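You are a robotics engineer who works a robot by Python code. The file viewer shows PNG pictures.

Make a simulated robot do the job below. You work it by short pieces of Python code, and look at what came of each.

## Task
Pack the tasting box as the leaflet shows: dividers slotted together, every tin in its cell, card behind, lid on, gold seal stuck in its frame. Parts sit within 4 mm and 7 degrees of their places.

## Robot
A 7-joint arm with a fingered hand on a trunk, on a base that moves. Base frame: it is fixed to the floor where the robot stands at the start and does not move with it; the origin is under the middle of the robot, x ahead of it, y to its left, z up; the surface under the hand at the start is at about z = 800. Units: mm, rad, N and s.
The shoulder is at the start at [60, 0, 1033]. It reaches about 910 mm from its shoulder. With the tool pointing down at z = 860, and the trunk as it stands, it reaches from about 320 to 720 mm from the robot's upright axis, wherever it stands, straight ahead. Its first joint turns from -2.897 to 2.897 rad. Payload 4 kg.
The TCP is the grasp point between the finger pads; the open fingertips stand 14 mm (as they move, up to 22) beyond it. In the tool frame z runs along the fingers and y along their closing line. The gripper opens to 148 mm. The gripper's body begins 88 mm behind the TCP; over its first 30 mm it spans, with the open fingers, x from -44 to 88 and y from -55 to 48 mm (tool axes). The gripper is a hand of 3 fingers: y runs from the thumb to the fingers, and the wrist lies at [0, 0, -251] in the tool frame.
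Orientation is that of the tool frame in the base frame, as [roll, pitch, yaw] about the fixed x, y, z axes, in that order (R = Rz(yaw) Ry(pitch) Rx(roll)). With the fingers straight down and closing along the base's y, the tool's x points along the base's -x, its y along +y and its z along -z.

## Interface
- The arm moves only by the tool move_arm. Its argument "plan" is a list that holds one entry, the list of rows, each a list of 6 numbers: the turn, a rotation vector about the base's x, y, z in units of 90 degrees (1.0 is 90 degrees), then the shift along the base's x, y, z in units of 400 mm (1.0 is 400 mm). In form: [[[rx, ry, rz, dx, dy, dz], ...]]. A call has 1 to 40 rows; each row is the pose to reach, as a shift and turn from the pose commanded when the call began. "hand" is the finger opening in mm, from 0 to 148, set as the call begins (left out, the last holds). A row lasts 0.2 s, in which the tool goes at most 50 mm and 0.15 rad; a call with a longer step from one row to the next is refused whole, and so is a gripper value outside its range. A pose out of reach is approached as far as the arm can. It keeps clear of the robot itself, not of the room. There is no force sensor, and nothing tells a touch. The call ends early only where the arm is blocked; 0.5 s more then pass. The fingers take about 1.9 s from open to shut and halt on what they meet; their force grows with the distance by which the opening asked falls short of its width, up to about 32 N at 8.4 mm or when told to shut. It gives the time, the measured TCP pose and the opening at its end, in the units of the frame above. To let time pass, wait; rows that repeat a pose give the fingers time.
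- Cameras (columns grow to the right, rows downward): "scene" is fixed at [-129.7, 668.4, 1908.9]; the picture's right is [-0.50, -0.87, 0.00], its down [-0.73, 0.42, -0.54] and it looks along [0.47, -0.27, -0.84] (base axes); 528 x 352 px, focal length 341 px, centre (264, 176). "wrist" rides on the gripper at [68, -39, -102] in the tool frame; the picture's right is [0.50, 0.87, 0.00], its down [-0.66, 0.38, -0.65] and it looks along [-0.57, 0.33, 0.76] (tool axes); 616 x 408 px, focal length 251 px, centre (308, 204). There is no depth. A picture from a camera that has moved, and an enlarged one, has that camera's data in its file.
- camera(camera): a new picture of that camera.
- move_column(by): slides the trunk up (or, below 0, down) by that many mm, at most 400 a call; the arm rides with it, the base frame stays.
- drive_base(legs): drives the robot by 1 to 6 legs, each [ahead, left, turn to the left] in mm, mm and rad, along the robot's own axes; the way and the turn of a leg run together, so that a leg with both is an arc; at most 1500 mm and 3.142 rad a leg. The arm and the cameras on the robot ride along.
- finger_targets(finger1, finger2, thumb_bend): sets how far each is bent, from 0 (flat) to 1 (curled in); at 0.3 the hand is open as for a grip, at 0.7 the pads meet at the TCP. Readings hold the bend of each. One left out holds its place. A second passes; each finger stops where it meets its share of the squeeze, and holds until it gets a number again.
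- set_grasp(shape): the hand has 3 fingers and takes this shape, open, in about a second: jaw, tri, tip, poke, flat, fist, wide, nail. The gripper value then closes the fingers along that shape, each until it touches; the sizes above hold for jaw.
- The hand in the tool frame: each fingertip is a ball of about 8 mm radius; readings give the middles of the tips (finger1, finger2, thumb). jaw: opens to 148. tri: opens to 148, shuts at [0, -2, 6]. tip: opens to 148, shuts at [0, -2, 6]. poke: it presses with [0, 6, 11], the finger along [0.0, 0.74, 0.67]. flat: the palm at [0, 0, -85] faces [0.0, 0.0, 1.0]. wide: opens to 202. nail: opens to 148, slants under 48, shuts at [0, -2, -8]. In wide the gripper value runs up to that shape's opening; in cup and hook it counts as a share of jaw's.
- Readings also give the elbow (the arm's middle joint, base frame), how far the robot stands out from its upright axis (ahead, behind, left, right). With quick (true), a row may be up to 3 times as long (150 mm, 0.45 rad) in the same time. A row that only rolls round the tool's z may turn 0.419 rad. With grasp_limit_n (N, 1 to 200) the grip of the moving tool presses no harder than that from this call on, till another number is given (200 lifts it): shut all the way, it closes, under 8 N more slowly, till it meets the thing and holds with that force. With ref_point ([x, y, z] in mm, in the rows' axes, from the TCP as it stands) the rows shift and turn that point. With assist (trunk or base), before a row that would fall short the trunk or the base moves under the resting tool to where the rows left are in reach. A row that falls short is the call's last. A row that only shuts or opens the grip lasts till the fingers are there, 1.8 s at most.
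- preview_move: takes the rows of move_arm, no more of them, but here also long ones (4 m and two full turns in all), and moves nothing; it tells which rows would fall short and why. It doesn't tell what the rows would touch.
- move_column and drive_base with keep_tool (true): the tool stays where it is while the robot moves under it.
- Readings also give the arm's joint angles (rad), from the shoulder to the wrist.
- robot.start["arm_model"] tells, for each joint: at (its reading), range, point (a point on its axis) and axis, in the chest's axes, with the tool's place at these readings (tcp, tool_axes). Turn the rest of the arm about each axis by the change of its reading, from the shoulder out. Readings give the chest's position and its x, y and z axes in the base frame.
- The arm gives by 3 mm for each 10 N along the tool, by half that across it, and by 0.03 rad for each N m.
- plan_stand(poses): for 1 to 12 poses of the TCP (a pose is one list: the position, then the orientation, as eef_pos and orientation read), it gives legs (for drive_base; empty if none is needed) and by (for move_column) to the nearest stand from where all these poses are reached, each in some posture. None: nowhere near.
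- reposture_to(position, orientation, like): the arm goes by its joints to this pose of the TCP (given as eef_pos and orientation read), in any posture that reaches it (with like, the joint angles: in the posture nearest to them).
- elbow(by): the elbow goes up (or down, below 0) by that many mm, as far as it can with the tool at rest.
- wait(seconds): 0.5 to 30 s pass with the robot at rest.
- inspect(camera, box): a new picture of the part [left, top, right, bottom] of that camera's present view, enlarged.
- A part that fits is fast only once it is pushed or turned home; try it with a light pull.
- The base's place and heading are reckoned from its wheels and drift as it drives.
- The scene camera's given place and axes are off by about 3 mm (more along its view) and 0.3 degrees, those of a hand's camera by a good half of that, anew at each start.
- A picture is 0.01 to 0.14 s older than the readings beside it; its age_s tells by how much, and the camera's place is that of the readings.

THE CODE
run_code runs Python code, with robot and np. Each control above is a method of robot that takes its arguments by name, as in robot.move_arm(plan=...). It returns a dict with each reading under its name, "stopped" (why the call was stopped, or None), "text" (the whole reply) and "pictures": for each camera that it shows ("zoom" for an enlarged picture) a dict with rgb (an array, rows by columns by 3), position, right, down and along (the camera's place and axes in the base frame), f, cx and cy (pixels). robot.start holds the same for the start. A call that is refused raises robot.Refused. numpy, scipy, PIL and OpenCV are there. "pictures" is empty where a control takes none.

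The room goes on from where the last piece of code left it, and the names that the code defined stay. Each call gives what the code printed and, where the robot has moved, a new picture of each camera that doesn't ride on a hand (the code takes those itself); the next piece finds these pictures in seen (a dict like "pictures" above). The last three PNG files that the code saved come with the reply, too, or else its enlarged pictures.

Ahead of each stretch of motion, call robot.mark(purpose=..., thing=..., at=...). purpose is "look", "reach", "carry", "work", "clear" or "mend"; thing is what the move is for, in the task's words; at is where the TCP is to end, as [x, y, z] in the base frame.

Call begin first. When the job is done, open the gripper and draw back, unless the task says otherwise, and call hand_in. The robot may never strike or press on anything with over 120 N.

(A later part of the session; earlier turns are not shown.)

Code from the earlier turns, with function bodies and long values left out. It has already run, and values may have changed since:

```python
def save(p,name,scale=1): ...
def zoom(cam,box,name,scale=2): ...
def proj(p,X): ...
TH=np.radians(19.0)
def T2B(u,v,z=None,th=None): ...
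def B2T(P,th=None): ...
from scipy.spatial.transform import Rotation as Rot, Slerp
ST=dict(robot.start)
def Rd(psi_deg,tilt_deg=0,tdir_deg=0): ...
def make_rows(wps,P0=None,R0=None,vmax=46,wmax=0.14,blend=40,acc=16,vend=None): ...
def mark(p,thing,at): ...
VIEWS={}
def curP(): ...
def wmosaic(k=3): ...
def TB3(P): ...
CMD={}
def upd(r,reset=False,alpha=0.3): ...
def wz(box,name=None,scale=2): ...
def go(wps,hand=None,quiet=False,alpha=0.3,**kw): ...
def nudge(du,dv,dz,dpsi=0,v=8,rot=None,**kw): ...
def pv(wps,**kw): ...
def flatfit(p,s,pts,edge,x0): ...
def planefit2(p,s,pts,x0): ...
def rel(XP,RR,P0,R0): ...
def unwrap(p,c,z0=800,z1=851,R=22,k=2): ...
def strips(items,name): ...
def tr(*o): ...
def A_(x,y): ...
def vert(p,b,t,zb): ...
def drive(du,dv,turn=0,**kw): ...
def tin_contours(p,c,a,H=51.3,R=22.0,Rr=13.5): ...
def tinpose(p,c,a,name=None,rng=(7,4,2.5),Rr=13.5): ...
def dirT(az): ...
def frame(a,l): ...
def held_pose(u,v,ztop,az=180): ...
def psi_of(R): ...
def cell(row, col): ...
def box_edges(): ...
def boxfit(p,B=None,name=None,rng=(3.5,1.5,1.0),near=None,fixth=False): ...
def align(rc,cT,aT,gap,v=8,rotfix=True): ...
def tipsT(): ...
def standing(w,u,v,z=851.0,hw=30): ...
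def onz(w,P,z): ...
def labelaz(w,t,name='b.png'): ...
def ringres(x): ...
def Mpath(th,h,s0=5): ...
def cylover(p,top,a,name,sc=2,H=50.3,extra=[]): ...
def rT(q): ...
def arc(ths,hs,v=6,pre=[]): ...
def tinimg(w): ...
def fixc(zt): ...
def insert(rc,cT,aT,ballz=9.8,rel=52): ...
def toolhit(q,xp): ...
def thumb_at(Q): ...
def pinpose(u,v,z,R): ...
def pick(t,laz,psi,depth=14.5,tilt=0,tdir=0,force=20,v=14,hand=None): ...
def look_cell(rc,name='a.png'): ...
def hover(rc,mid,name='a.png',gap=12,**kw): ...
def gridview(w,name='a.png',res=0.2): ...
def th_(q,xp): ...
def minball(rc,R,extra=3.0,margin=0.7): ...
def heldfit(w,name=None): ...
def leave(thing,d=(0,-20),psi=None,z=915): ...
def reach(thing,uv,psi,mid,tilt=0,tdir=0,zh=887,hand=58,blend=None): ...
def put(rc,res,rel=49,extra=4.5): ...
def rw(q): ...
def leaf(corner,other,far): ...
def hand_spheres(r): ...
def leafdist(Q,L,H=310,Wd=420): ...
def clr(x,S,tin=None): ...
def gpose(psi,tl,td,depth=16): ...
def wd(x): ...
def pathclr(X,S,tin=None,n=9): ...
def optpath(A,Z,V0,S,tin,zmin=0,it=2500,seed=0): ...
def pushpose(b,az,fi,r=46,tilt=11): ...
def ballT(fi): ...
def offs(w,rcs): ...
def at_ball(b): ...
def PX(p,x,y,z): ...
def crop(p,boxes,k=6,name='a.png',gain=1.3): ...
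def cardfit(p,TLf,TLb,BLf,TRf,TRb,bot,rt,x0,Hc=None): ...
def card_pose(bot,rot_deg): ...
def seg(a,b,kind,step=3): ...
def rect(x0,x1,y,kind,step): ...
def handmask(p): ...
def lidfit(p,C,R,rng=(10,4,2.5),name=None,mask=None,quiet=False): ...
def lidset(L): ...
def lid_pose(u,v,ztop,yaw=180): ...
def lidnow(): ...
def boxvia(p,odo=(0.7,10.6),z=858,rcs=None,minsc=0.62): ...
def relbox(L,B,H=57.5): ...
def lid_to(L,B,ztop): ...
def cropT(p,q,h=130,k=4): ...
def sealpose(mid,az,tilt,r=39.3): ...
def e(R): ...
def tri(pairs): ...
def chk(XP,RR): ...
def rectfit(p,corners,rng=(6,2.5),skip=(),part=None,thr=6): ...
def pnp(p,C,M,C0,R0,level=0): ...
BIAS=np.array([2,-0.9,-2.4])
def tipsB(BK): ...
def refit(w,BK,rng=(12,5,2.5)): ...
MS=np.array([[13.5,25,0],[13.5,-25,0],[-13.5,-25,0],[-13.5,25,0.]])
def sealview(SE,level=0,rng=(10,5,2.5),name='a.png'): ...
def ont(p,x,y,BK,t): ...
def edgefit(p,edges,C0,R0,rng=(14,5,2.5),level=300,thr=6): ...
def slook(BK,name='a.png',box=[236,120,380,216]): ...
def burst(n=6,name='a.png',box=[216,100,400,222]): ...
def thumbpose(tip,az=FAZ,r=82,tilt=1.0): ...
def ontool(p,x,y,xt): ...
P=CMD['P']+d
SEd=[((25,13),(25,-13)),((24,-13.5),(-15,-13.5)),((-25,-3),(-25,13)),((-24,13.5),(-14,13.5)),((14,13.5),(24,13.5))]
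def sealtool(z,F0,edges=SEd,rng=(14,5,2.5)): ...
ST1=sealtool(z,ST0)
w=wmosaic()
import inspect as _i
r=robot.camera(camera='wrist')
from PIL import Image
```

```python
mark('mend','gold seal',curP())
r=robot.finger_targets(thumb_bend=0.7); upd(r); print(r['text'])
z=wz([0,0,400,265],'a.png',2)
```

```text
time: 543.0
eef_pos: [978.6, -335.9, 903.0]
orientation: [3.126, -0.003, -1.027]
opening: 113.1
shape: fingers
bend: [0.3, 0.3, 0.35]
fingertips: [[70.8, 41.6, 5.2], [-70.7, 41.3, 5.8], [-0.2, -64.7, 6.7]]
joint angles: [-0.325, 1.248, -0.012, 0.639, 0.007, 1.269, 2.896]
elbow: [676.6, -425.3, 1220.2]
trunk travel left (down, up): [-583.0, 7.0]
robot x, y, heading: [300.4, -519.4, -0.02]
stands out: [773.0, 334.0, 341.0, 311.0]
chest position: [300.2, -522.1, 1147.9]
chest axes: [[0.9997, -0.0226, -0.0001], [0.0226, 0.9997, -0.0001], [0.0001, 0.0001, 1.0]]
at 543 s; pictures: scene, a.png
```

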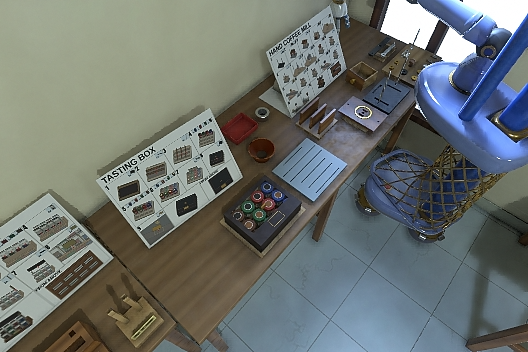

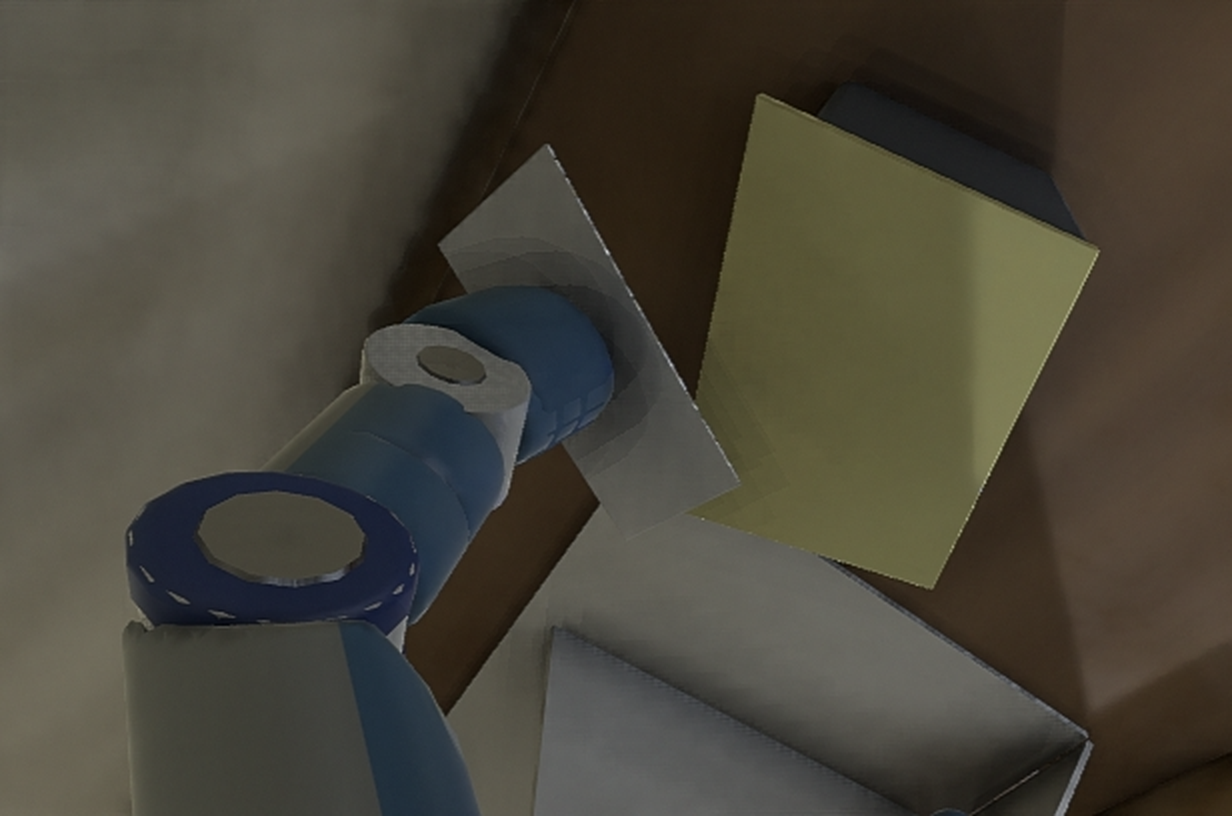

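```python
ims=[]; ZS=[]
for i in range(4):
    r=robot.finger_targets(thumb_bend=0.7); upd(r); print(r['time'],r['bend'],r['fingertips'][2])
    z=wz([100,20,400,219]); ZS.append(z); ims.append(np.asarray(z['rgb']).astype(np.uint8))
Image.fromarray(np.clip(np.vstack([np.hstack(ims[:2]),np.hstack(ims[2:])])*1.3,0,255).astype(np.uint8)).save('a.png')
```

```text
543.9 [0.3, 0.3, 0.38] [-0.5, -53.3, 6.1]
544.8 [0.3, 0.3, 0.43] [-0.7, -40.7, 6.1]
545.7 [0.3, 0.3, 0.56] [-0.7, -31.6, 4.9]
546.6 [0.3, 0.3, 0.65] [0.1, -20.9, 7.5]
at 547 s; pictures: scene, a.png
```

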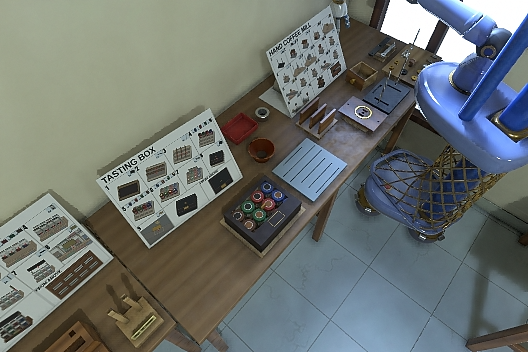

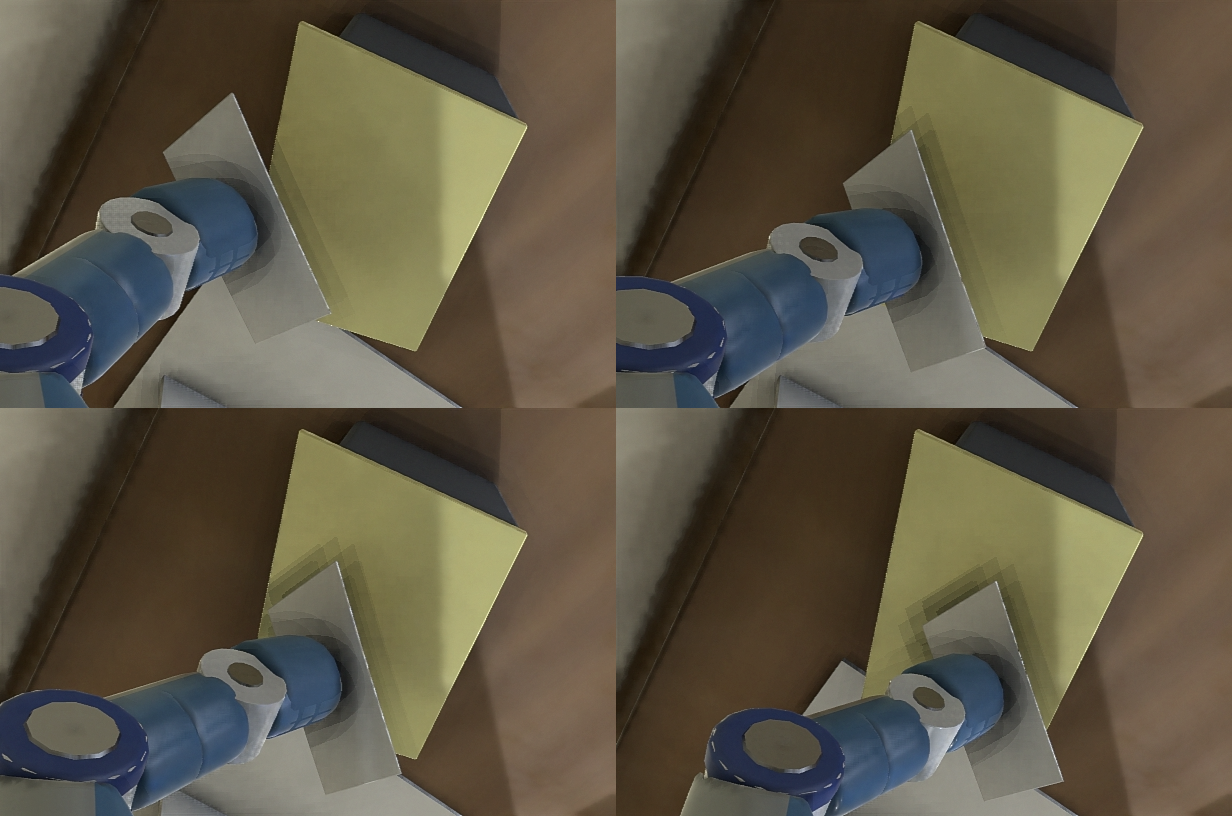

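```python
for i in range(2):
    r=robot.finger_targets(thumb_bend=0.72); upd(r); print(r['time'],r['bend'],r['fingertips'][2])
z=wz([200,90,410,229],'a.png',2)
print(MS,SEd,ST1[0],ST1[1].as_matrix())
```

```text
547.5 [0.3, 0.3, 0.74] [-0.1, 0.7, 1.1]
548.8 [0.3, 0.3, 0.76] [0.1, 3.3, -1.3]
[[ 13.5  25.    0. ]
 [ 13.5 -25.    0. ]
 [-13.5 -25.    0. ]
 [-13.5  25.    0. ]] [((25, 13), (25, -13)), ((24, -13.5), (-15, -13.5)), ((-25, -3), (-25, 13)), ((-24, 13.5), (-14, 13.5)), ((14, 13.5), (24, 13.5))] [  1.43736631 -81.79077814  10.94282153] [[ 0.52056638 -0.8537282   0.01260153]
 [-0.85352006 -0.52071805 -0.01887357]
 [ 0.02267474 -0.00093071 -0.99974246]]
at 549 s; pictures: scene, a.png
```

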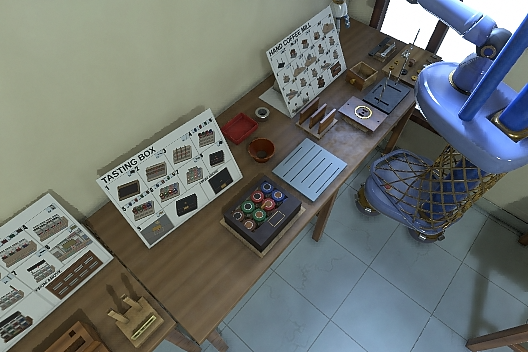

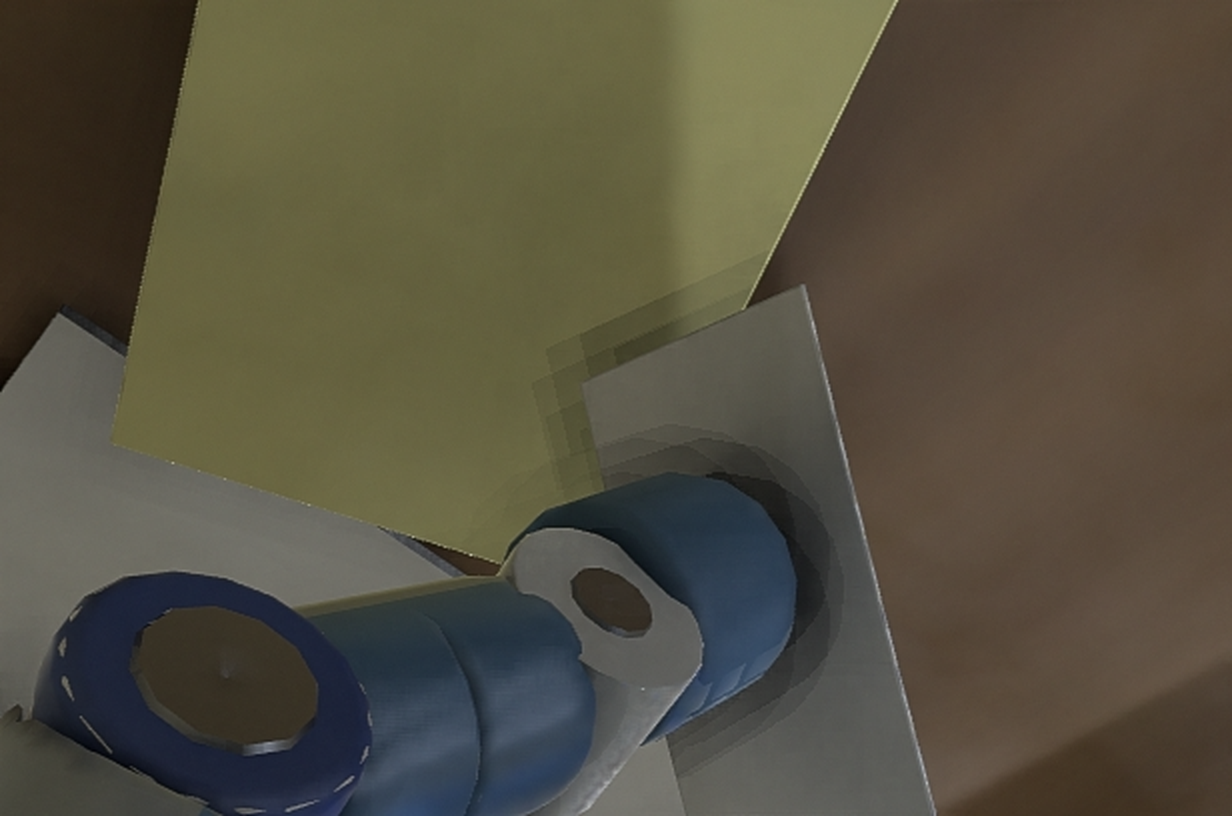

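```python
z=wz([230,120,440,259],'a.png',2); print(z['rgb'].shape,z['f'],z['cx'],z['cy'])
```

```text
(408, 616, 3) 735.2 228.8 246.5
at 550 s; pictures: a.png
```

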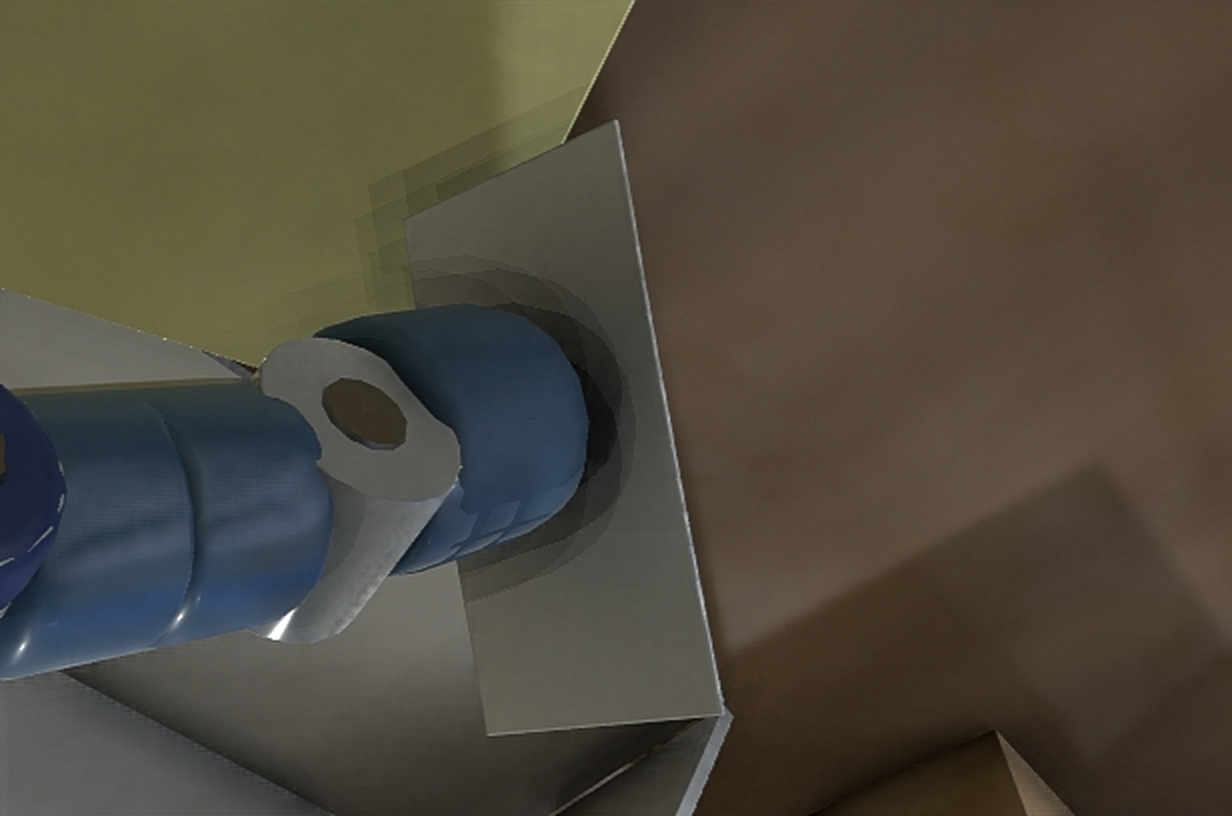

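```python
MC=np.array([[25,13.5,0],[25,-13.5,0],[-25,-13.5,0],[-25,13.5,0.]])
Cpx=np.array([[403,219],[617,121],[724,713],[487,736]])/2
def sealpnp(z,Cpx,Cg,Rg):
    F=pnp(z,Cpx,MC,z['P']+z['R'].apply(Cg),z['R']*Rg); Ri=z['R'].inv(); out=(Ri.apply(F[0]-z['P']),Ri*F[1])
    print('  in tool (true)',(out[0]-BIAS).round(1),'normal',out[1].apply([0,0,1.]).round(2),'long',out[1].apply([1.,0,0]).round(2)); print((out[1].apply(MC)+out[0]-BIAS).round(1)); return out
ST2=sealpnp(z,Cpx,np.array([0,8,3.]),Rot.from_euler('x',-45,degrees=True)*ST1[1])
ST2=sealtool(z,ST2,rng=(4,2.5)); print((ST2[1].apply(MC)+ST2[0]-BIAS).round(1))
print((ST2[1]*ST1[1].inv()).as_rotvec(degrees=True))
print(robot.start.keys())
```

```text
at [ 805.94 -640.15  903.77] normal [46.76  8.94] az -35.44 res 0.46
  in tool (true) [-1.   9.6  2.2] normal [ 0.02 -0.82 -0.57] long [ 0.51 -0.48  0.71]
[[  0.2  -6.6  25.5]
 [ 23.4   1.7  14.4]
 [ -2.2  25.7 -21.2]
 [-25.4  17.4 -10.1]]
at [ 806.31 -640.43  904.29] normal [47.17  8.99] az -35.49 res 0.29
  in tool (true) [-0.7  9.3  1.6] normal [ 0.02 -0.83 -0.56] long [ 0.5  -0.47  0.72]
[[  0.3  -6.6  25.2]
 [ 23.6   1.5  14.2]
 [ -1.6  25.2 -21.9]
 [-24.9  17.1 -10.9]]
[-54.87481606  -1.0001278   -0.68024991]
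dict_keys(['stopped', 'text', 'time', 'eef_pos', 'orientation', 'opening', 'shape', 'bend', 'fingertips', 'joint angles', 'elbow', 'trunk travel left (down, up)', 'robot x, y, heading', 'stands out', 'chest position', 'chest axes', 'pictures', 'arm_model'])
at 550 s; pictures: none, as the robot has not moved
```

```python
mark('mend','gold seal',curP())
r=robot.set_grasp(shape='nail'); upd(r); print(r['time'],r['opening'],r['fingertips'])
z=wz([0,0,400,265],'a.png',1)
r=robot.move_arm(plan=[[[0,0,0,0,0,0]]],hand=60,grasp_limit_n=200); upd(r); print(r['time'],r['opening'],r['fingertips'],r.get('bend'))
z=wz([0,0,616,408],'b.png',2)
```

```text
551.2 142.9 [[70.8, 41.6, 5.2], [-70.7, 41.3, 5.8], [-0.1, -80.5, 6.3]]
555.4 57.8 [[32.6, 17.9, -1.6], [-32.7, 19.3, -1.7], [0.1, -36.0, -5.7]] [0.56, 0.55, 0.4]
at 556 s; pictures: scene, a.png, b.png
```

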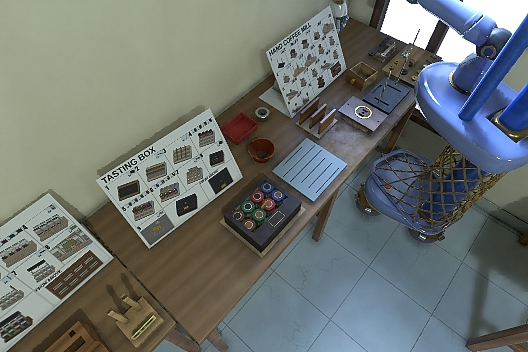

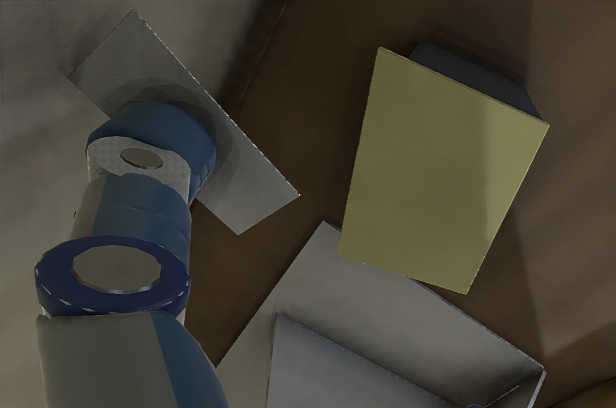

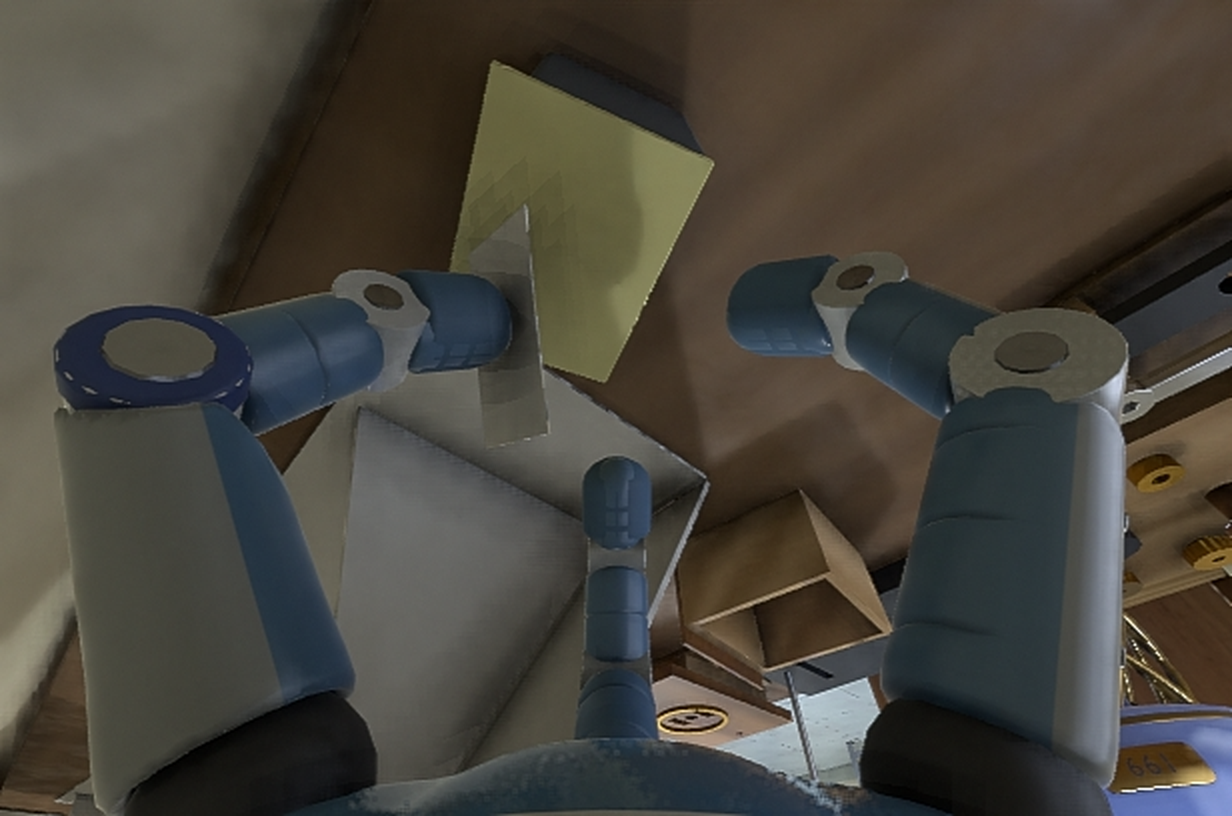

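```python
P=curP()+T2B(np.array([14,4,-10.]))
mark('mend','gold seal',P)
r=go([(P,None,25)],hand=24,grasp_limit_n=200); print(r['opening'],r['fingertips'])
r=robot.wait(seconds=0.5); upd(r); print(r['opening'],r['fingertips'])
z=wz([205,95,415,234],'a.png',2)
```

```text
Traceback (most recent call last):
  File "code257", line 1, in <module>
    P=curP()+T2B(np.array([14,4,-10.]))
             ~~~^^^^^^^^^^^^^^^^^^^^^^^
TypeError: T2B() missing 1 required positional argument: 'v'
at 556 s; pictures: none, as the robot has not moved
```

```python
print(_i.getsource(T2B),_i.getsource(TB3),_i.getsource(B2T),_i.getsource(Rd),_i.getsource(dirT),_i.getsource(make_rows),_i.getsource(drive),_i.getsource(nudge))
P=curP()+TB3(np.array([14,4,-10.]))
mark('mend','gold seal',P)
r=go([(P,None,25)],hand=24,grasp_limit_n=200); print(r['opening'],r['fingertips'])
z=wz([205,95,415,234],'a.png',2)
```

```text
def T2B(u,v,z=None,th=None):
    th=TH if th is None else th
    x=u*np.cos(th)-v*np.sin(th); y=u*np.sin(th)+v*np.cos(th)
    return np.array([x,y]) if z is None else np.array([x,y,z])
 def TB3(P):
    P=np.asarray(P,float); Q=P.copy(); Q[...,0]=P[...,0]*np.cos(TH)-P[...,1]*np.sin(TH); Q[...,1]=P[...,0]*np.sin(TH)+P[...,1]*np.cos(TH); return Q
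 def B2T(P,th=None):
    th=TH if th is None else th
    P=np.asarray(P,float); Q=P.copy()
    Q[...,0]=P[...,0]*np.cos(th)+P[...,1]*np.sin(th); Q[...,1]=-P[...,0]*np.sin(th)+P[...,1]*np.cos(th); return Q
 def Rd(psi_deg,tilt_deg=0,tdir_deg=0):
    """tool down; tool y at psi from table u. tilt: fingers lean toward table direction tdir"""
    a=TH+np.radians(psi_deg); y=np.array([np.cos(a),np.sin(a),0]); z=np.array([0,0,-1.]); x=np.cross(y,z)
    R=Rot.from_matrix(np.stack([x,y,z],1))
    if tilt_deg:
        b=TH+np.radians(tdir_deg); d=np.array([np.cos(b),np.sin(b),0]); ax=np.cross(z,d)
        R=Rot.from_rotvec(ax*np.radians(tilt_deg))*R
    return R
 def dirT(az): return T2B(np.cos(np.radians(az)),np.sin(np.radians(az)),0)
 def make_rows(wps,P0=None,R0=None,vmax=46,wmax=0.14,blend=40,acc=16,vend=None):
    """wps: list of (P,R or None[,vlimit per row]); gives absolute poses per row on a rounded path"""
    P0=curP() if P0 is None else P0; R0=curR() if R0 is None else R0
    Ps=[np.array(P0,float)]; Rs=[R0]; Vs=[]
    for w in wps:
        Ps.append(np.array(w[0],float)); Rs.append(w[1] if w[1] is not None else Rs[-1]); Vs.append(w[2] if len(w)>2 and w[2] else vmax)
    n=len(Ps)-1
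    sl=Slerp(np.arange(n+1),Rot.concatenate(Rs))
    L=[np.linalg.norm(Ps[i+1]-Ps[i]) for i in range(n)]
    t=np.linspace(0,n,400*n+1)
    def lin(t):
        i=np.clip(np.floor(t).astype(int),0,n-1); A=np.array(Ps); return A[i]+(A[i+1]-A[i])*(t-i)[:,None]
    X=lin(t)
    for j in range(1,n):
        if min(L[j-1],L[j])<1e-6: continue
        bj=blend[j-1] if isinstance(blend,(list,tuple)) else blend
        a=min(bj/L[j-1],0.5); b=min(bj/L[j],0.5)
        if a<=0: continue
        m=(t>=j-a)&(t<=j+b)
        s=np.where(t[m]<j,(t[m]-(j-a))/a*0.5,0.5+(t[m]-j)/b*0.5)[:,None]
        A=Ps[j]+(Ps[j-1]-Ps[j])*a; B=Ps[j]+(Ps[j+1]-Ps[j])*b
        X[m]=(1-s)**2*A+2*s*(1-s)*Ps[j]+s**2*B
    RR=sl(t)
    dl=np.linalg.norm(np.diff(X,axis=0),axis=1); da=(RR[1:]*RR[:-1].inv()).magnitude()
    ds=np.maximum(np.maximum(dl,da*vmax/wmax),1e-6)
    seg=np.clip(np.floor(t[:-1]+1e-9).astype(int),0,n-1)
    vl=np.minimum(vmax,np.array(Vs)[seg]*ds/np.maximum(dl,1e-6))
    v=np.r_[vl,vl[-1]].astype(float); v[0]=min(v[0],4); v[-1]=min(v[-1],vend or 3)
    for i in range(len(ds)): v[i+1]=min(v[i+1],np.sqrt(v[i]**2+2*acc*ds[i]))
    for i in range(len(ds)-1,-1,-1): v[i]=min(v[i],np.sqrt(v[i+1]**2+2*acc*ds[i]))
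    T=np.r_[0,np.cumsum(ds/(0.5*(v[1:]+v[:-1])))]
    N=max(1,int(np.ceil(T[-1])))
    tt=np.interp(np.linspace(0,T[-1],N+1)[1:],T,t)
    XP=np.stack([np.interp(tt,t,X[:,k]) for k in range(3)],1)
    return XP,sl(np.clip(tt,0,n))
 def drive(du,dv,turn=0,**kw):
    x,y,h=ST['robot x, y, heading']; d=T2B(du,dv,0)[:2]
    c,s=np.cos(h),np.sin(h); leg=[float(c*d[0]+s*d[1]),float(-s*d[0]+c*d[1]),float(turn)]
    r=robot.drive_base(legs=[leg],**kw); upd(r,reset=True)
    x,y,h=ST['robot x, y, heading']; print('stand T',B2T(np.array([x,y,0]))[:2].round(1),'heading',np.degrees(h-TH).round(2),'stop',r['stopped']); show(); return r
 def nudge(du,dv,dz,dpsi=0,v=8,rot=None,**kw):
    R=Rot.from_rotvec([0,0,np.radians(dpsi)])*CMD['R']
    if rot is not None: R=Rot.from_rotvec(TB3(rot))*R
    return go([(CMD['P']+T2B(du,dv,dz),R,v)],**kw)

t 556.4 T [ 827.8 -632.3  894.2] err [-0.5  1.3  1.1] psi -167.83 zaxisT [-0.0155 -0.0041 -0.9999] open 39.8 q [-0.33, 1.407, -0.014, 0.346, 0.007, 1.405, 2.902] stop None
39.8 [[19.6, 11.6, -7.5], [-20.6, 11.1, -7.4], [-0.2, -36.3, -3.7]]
at 557 s; pictures: scene, a.png
```

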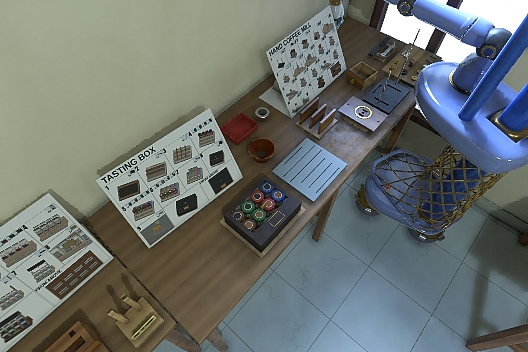

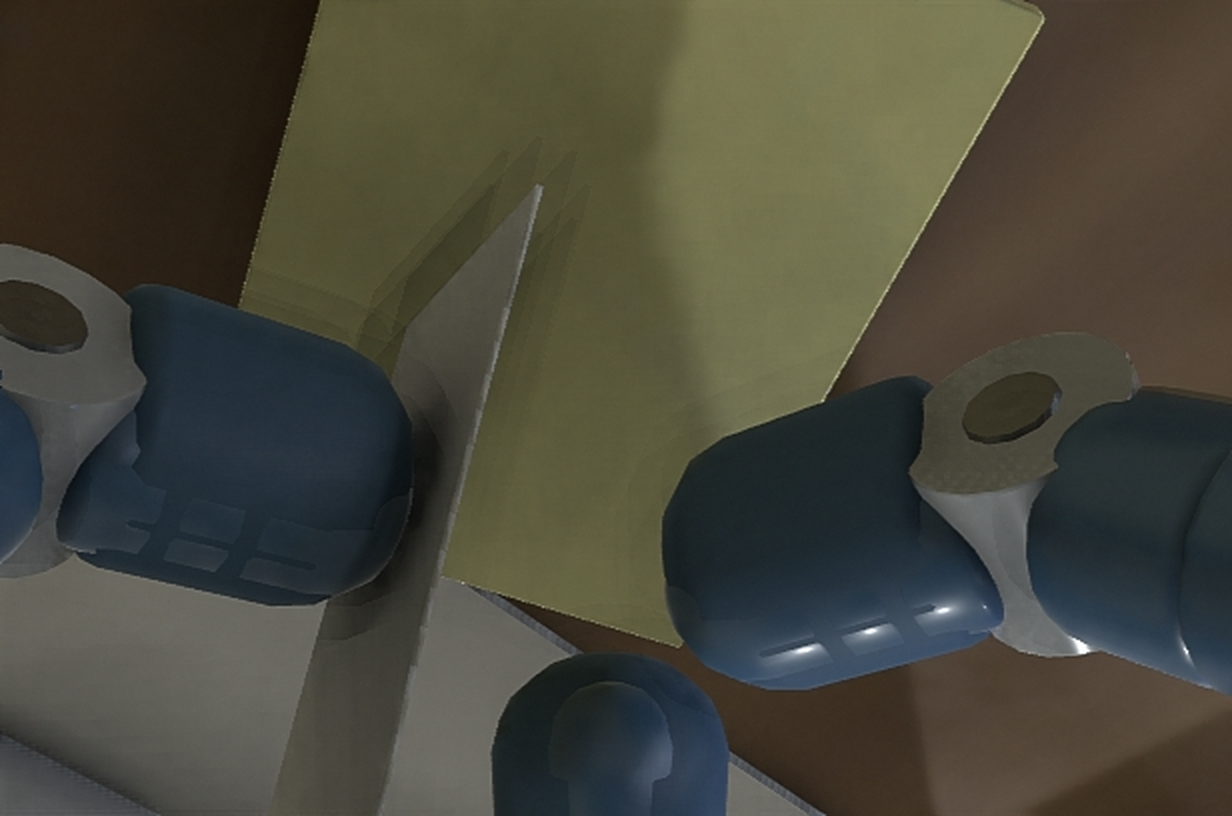

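```python
r=robot.wait(seconds=0.5); upd(r); print(r['time'],r['opening'],r['fingertips'],r.get('bend'))
z=wz([180,110,420,269],'a.png',2)
```

```text
558.2 23.0 [[16.7, 9.9, -8.2], [-16.2, 10.6, -7.6], [0.1, -20.0, -8.5]] [0.69, 0.69, 0.57]
at 558 s; pictures: scene, a.png
```

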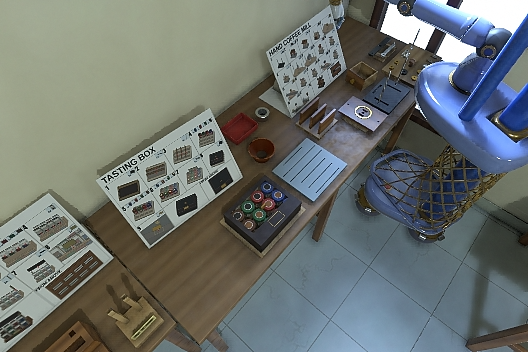

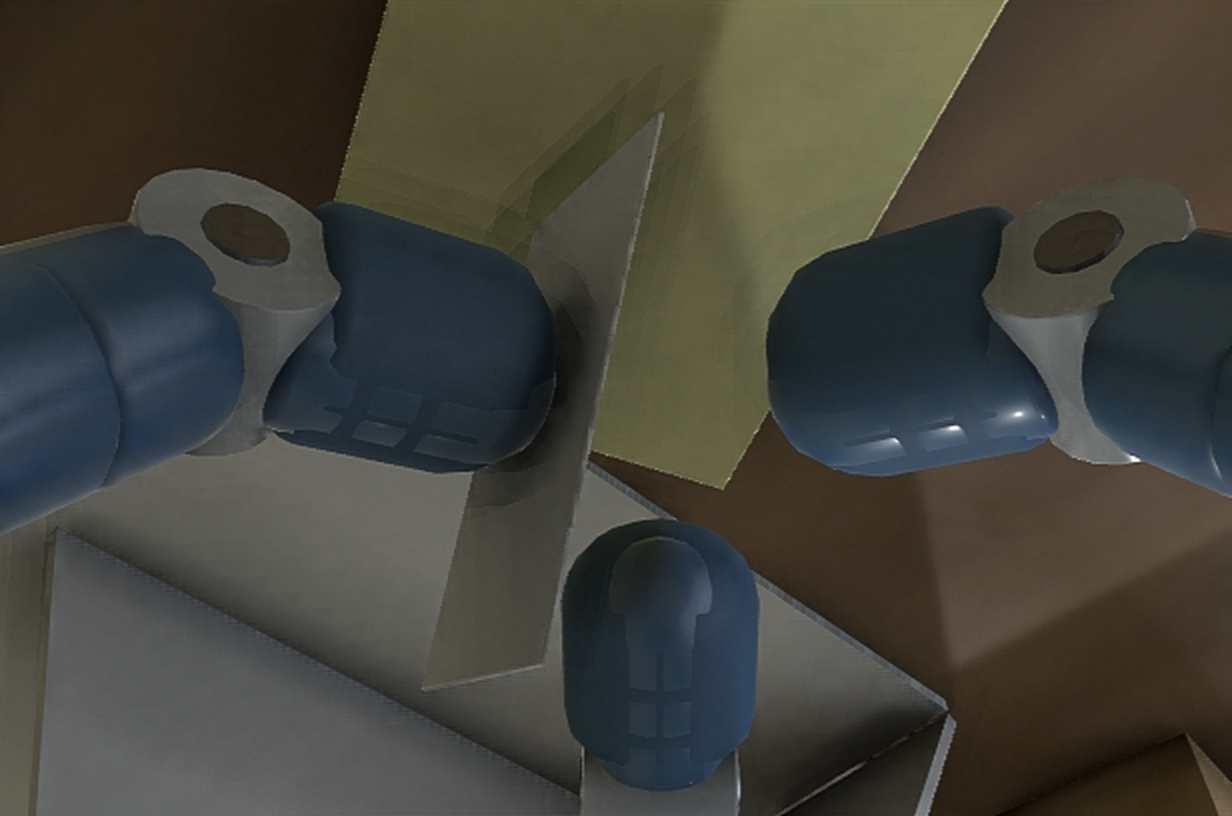

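```python
Cpx=np.array([[534,229],[660,113],[543,664],[424,688]])/2
ST3=sealpnp(z,Cpx,np.array([1,-13,-9.]),Rot.from_euler('x',-82,degrees=True)*ST1[1])
ST3=sealtool(z,ST3,rng=(4,2.5)); print((ST3[1].apply(MC)+ST3[0]-BIAS).round(1))
print((ST3[1]*ST1[1].inv()).as_rotvec(degrees=True))
```

```text
at [ 840.72 -630.25  902.93] normal [55.91 11.19] az -69.37 res 0.54
  in tool (true) [ -1.3 -12.1  -6.5] normal [ 0.01 -0.99 -0.11] long [ 0.51 -0.09  0.85]
[[ -0.1 -15.3  21.7]
 [ 23.1 -13.4   8. ]
 [ -2.4  -8.9 -34.7]
 [-25.6 -10.8 -21. ]]
at [ 841.73 -631.8   905.1 ] normal [55.97 11.35] az -71.01 res 0.3
  in tool (true) [  0.5 -12.7  -8.7] normal [ 0.01 -1.   -0.1 ] long [ 0.52 -0.08  0.85]
[[  2.  -15.4  19.6]
 [ 25.  -13.8   5.6]
 [ -1.  -10.  -36.9]
 [-24.1 -11.6 -22.9]]
[-83.37890099   0.04407293   0.02122992]
at 558 s; pictures: none, as the robot has not moved
```

```python
mark('mend','gold seal',curP())
r=robot.move_arm(plan=[[[0,0,0,0,0,0]]*2],hand=8,grasp_limit_n=200); upd(r); print(r['time'],r['opening'],r['fingertips'],r.get('bend'))
z=wz([180,110,420,269],'a.png',2)
```

```text
560.0 7.0 [[6.1, 3.8, -11.0], [-6.6, 2.8, -10.6], [0.6, -10.8, -10.2]] [0.76, 0.76, 0.61]
at 560 s; pictures: scene, a.png
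```

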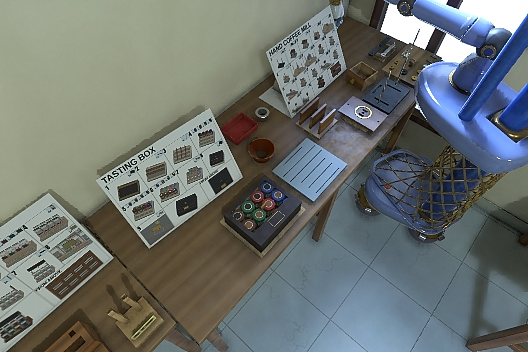

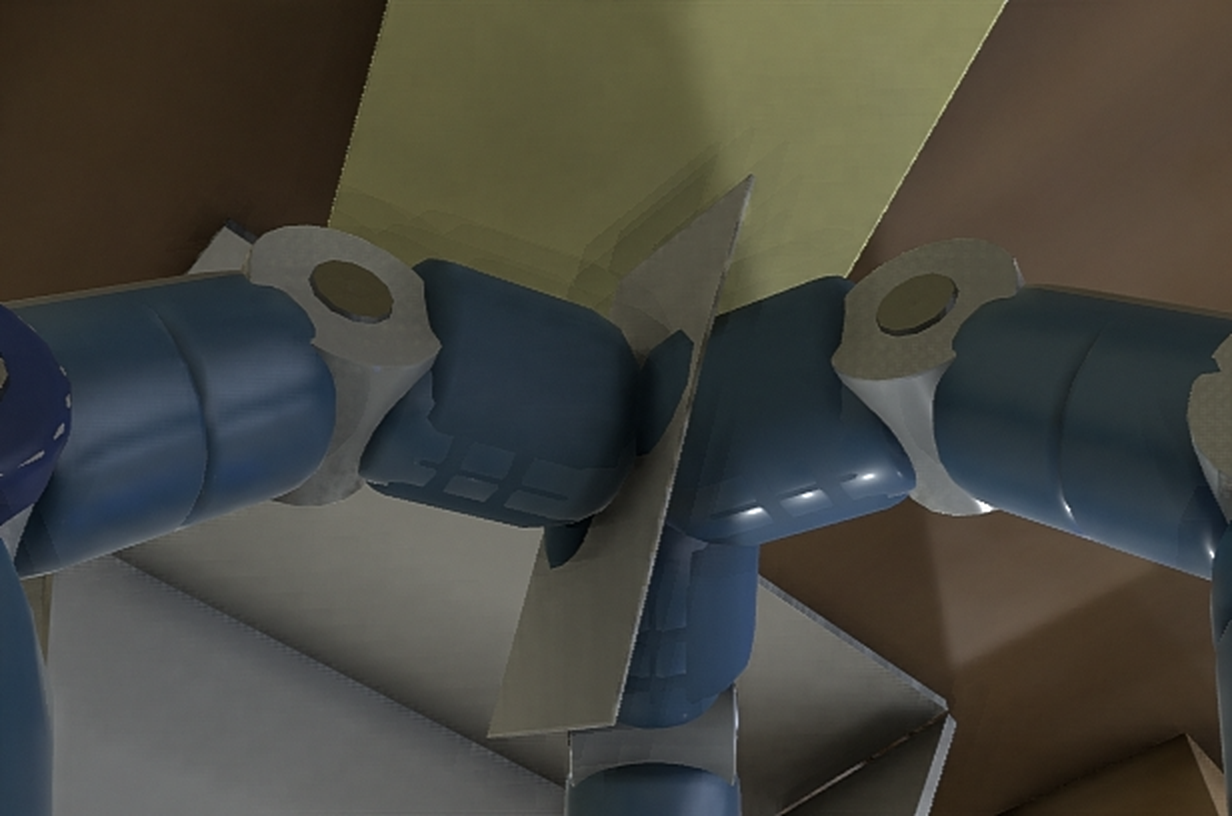

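```python
r=robot.move_arm(plan=[[[0,0,0,0,0,0]]*2],grasp_limit_n=4); upd(r); print(r['time'],r['opening'],r['fingertips'],r.get('bend'))
z=burst(4,'a.png',[220,130,380,265])
```

```text
560.9 7.2 [[10.4, 5.8, -8.6], [-9.7, 6.0, -8.6], [-0.3, -12.3, -7.2]] [0.73, 0.73, 0.62]
at 561 s; pictures: scene, a.png
```

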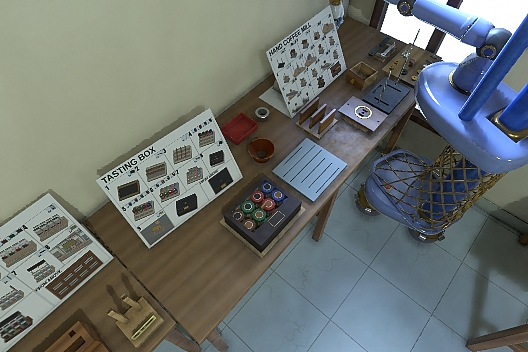

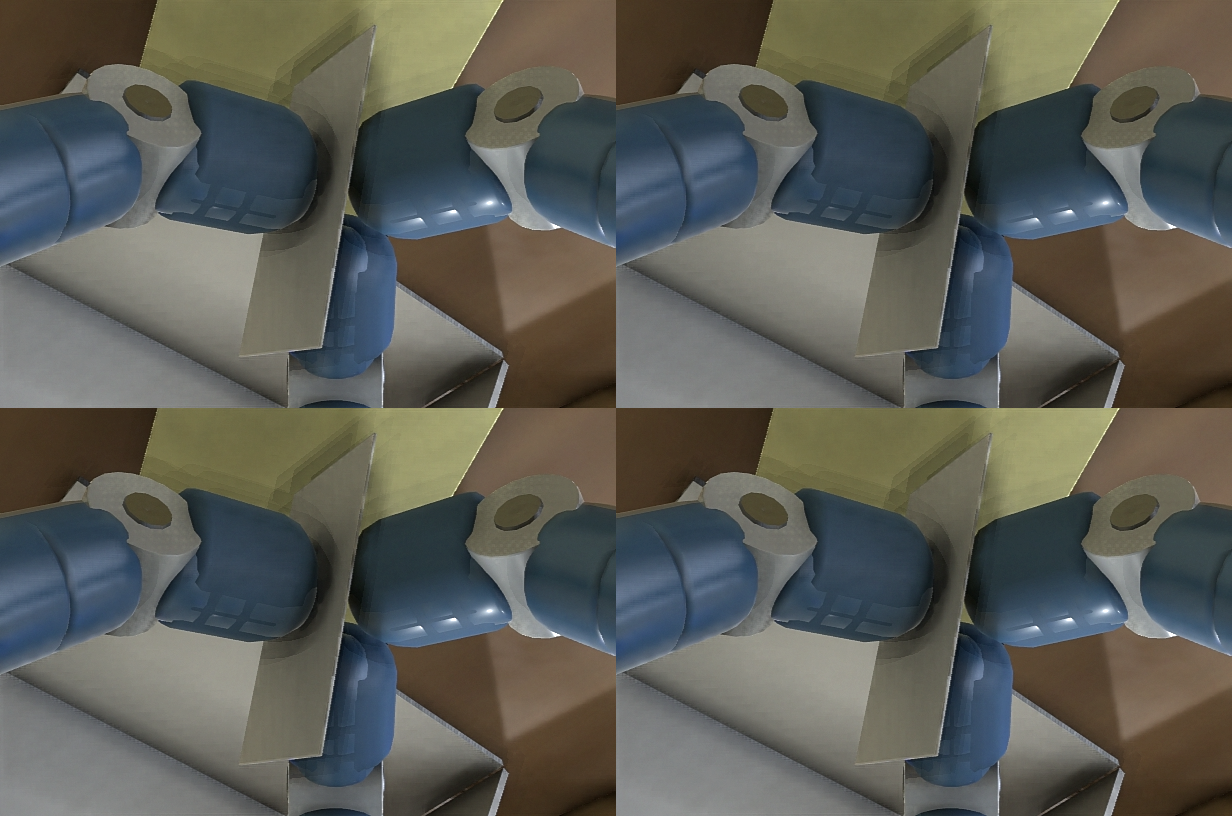

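```python
r=robot.move_arm(plan=[[[0,0,0,0,0,0]]*2],hand=0,grasp_limit_n=4); upd(r); print(r['time'],r['opening'],r['fingertips'],r.get('bend'))
z=wz([180,110,420,269],'a.png',2)
```

```text
562.1 0.3 [[5.8, 4.0, -8.2], [-6.9, 4.4, -8.2], [-0.2, -10.3, -7.7]] [0.74, 0.75, 0.63]
at 562 s; pictures: scene, a.png
```

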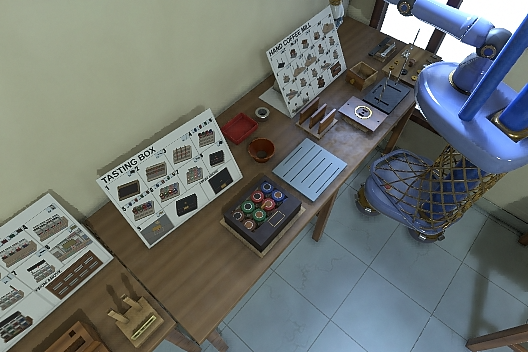

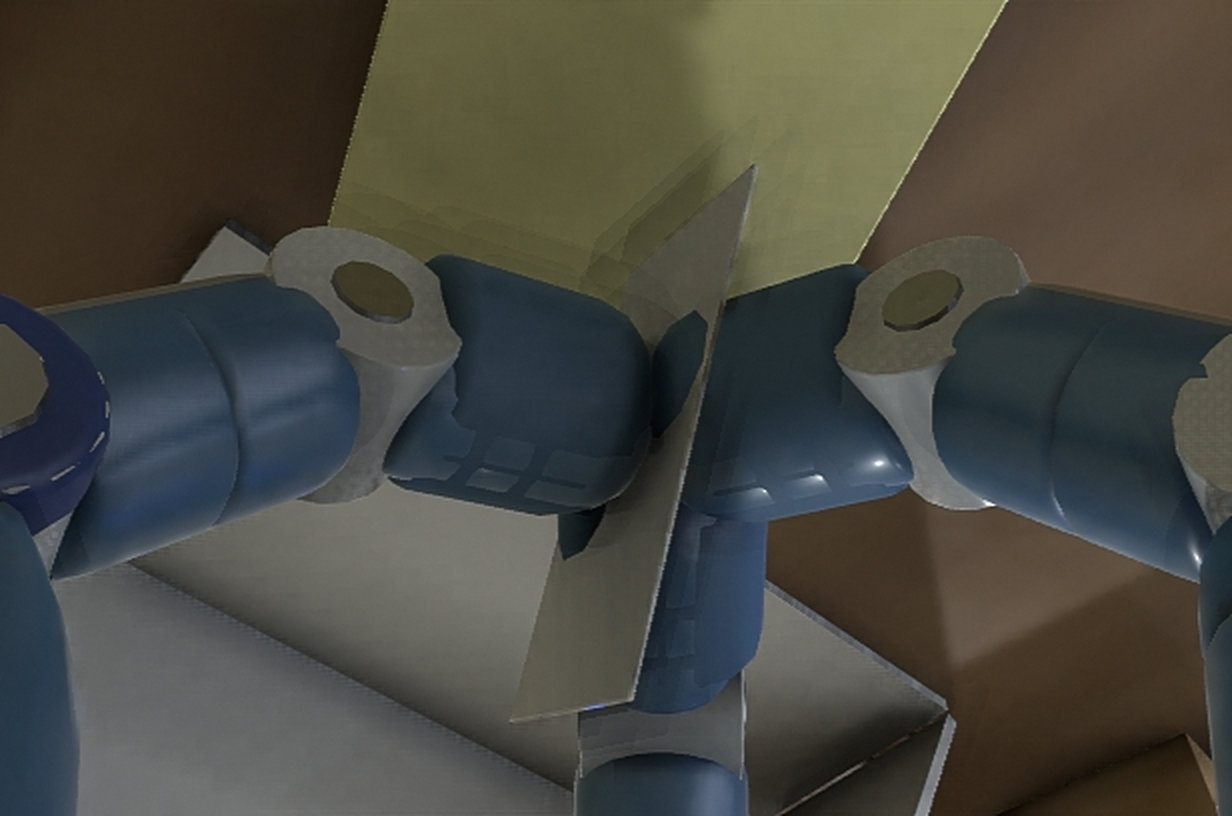

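```python
Cpx=np.array([[622,292],[753,165],[631,699],[511,721]])/2
ST4=sealpnp(z,Cpx,np.array([2,-4,-11.]),ST3[1])
ST4=sealtool(z,ST4,rng=(4,2.5)); print((ST4[1].apply(MC)+ST4[0]-BIAS).round(1))
sc=seen['scene']; print('scene cam T',B2T(np.array(sc['position'])).round(0), 'TH',np.degrees(TH))
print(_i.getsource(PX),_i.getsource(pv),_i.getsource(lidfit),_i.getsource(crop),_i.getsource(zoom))
for px in [(455,345),(470,330),(505,300),(527,285),(527,240),(500,351)]:
    print(px,[PX(sc,*px,zz).round(0) for zz in (0,450,800)])
pics={k:v for k,v in globals().items() if isinstance(v,dict) and 'rgb' in v}
q=TB3(np.array([835,-636,860.]))
for k,p in pics.items():
    d=np.linalg.norm(np.array(p['position'])-q)
    if d<450: print(k,round(d),proj(p,q[None]).round(0),p['f'])
```

```text
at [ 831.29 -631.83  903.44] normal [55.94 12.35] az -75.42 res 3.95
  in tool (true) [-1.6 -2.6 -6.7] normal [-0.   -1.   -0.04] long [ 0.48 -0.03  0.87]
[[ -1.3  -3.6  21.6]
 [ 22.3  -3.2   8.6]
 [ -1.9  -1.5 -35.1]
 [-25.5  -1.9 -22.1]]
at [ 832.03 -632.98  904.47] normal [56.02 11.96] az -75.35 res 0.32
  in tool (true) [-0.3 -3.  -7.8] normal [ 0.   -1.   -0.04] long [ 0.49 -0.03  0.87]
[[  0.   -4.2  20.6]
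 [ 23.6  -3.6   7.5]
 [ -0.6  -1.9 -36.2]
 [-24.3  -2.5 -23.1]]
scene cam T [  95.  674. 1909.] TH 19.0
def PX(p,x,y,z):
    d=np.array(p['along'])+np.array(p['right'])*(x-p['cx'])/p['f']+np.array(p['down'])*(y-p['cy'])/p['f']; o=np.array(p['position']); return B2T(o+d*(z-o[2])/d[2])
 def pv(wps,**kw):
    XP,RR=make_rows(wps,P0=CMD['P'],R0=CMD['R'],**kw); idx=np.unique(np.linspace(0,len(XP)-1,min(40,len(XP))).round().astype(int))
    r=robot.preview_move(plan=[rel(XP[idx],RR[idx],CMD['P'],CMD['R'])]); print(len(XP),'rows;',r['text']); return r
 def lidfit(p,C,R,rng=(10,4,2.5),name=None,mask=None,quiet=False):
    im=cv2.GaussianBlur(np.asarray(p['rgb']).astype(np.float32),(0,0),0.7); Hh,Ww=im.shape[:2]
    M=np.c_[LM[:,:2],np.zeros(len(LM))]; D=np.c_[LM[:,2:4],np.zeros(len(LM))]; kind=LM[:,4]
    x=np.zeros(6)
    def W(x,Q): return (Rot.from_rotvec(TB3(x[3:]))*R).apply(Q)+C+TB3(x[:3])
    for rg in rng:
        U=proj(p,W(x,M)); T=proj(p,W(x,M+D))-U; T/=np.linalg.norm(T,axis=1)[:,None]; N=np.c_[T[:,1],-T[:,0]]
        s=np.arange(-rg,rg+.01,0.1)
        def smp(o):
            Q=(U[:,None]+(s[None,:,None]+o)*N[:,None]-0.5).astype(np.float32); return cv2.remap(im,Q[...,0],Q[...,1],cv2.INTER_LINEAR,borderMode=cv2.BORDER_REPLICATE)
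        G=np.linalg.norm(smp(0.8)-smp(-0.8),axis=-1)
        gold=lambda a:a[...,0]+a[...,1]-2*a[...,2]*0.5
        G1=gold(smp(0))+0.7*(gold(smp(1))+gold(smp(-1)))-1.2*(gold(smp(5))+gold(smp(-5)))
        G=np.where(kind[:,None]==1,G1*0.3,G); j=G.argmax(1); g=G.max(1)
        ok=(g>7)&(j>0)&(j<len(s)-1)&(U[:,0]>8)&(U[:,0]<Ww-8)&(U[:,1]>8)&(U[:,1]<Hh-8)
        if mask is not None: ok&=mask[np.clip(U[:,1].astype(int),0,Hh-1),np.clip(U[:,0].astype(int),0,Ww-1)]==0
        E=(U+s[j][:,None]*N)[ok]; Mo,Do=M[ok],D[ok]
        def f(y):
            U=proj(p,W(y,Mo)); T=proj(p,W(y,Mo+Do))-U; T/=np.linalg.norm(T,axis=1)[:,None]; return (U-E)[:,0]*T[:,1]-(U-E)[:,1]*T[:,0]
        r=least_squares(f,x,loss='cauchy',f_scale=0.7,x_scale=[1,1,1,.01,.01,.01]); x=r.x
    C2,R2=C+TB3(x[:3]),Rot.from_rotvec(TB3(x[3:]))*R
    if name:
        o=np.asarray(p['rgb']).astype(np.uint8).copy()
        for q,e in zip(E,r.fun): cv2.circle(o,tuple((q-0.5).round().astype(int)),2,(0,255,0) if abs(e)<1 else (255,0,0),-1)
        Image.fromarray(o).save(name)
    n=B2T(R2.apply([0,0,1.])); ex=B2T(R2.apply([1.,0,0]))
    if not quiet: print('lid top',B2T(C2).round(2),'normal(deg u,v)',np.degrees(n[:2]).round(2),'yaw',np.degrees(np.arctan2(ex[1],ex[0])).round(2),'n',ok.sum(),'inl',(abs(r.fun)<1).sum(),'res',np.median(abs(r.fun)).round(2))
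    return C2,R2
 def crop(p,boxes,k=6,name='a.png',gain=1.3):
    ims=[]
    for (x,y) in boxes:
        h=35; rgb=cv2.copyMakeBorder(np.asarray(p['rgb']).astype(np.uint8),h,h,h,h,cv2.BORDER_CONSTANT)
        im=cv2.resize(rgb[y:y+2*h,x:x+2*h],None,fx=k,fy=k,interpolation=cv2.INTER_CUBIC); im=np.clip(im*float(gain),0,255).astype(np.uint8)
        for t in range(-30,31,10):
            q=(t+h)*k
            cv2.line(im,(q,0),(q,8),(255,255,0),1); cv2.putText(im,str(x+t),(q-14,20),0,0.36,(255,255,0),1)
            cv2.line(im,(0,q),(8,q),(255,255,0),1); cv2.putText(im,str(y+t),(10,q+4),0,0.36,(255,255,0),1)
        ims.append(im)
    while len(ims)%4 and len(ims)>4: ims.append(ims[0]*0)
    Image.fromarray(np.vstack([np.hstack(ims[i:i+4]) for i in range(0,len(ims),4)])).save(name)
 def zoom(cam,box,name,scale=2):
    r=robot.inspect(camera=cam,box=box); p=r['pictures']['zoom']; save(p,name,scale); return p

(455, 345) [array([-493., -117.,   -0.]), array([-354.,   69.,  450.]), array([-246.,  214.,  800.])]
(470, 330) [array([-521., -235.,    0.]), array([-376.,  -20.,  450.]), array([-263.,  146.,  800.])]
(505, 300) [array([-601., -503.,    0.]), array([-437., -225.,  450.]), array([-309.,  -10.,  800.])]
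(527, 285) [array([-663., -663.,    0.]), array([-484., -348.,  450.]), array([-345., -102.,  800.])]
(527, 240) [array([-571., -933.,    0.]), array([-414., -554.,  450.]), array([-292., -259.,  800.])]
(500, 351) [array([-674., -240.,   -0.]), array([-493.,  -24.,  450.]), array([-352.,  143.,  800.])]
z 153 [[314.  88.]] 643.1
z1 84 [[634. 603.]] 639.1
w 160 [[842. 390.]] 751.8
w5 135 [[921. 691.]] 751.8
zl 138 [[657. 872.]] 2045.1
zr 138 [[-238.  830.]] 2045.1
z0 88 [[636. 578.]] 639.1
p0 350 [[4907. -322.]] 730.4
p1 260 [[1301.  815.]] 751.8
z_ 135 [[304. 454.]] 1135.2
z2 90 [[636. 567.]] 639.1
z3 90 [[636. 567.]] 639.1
at 562 s; pictures: none, as the robot has not moved
```

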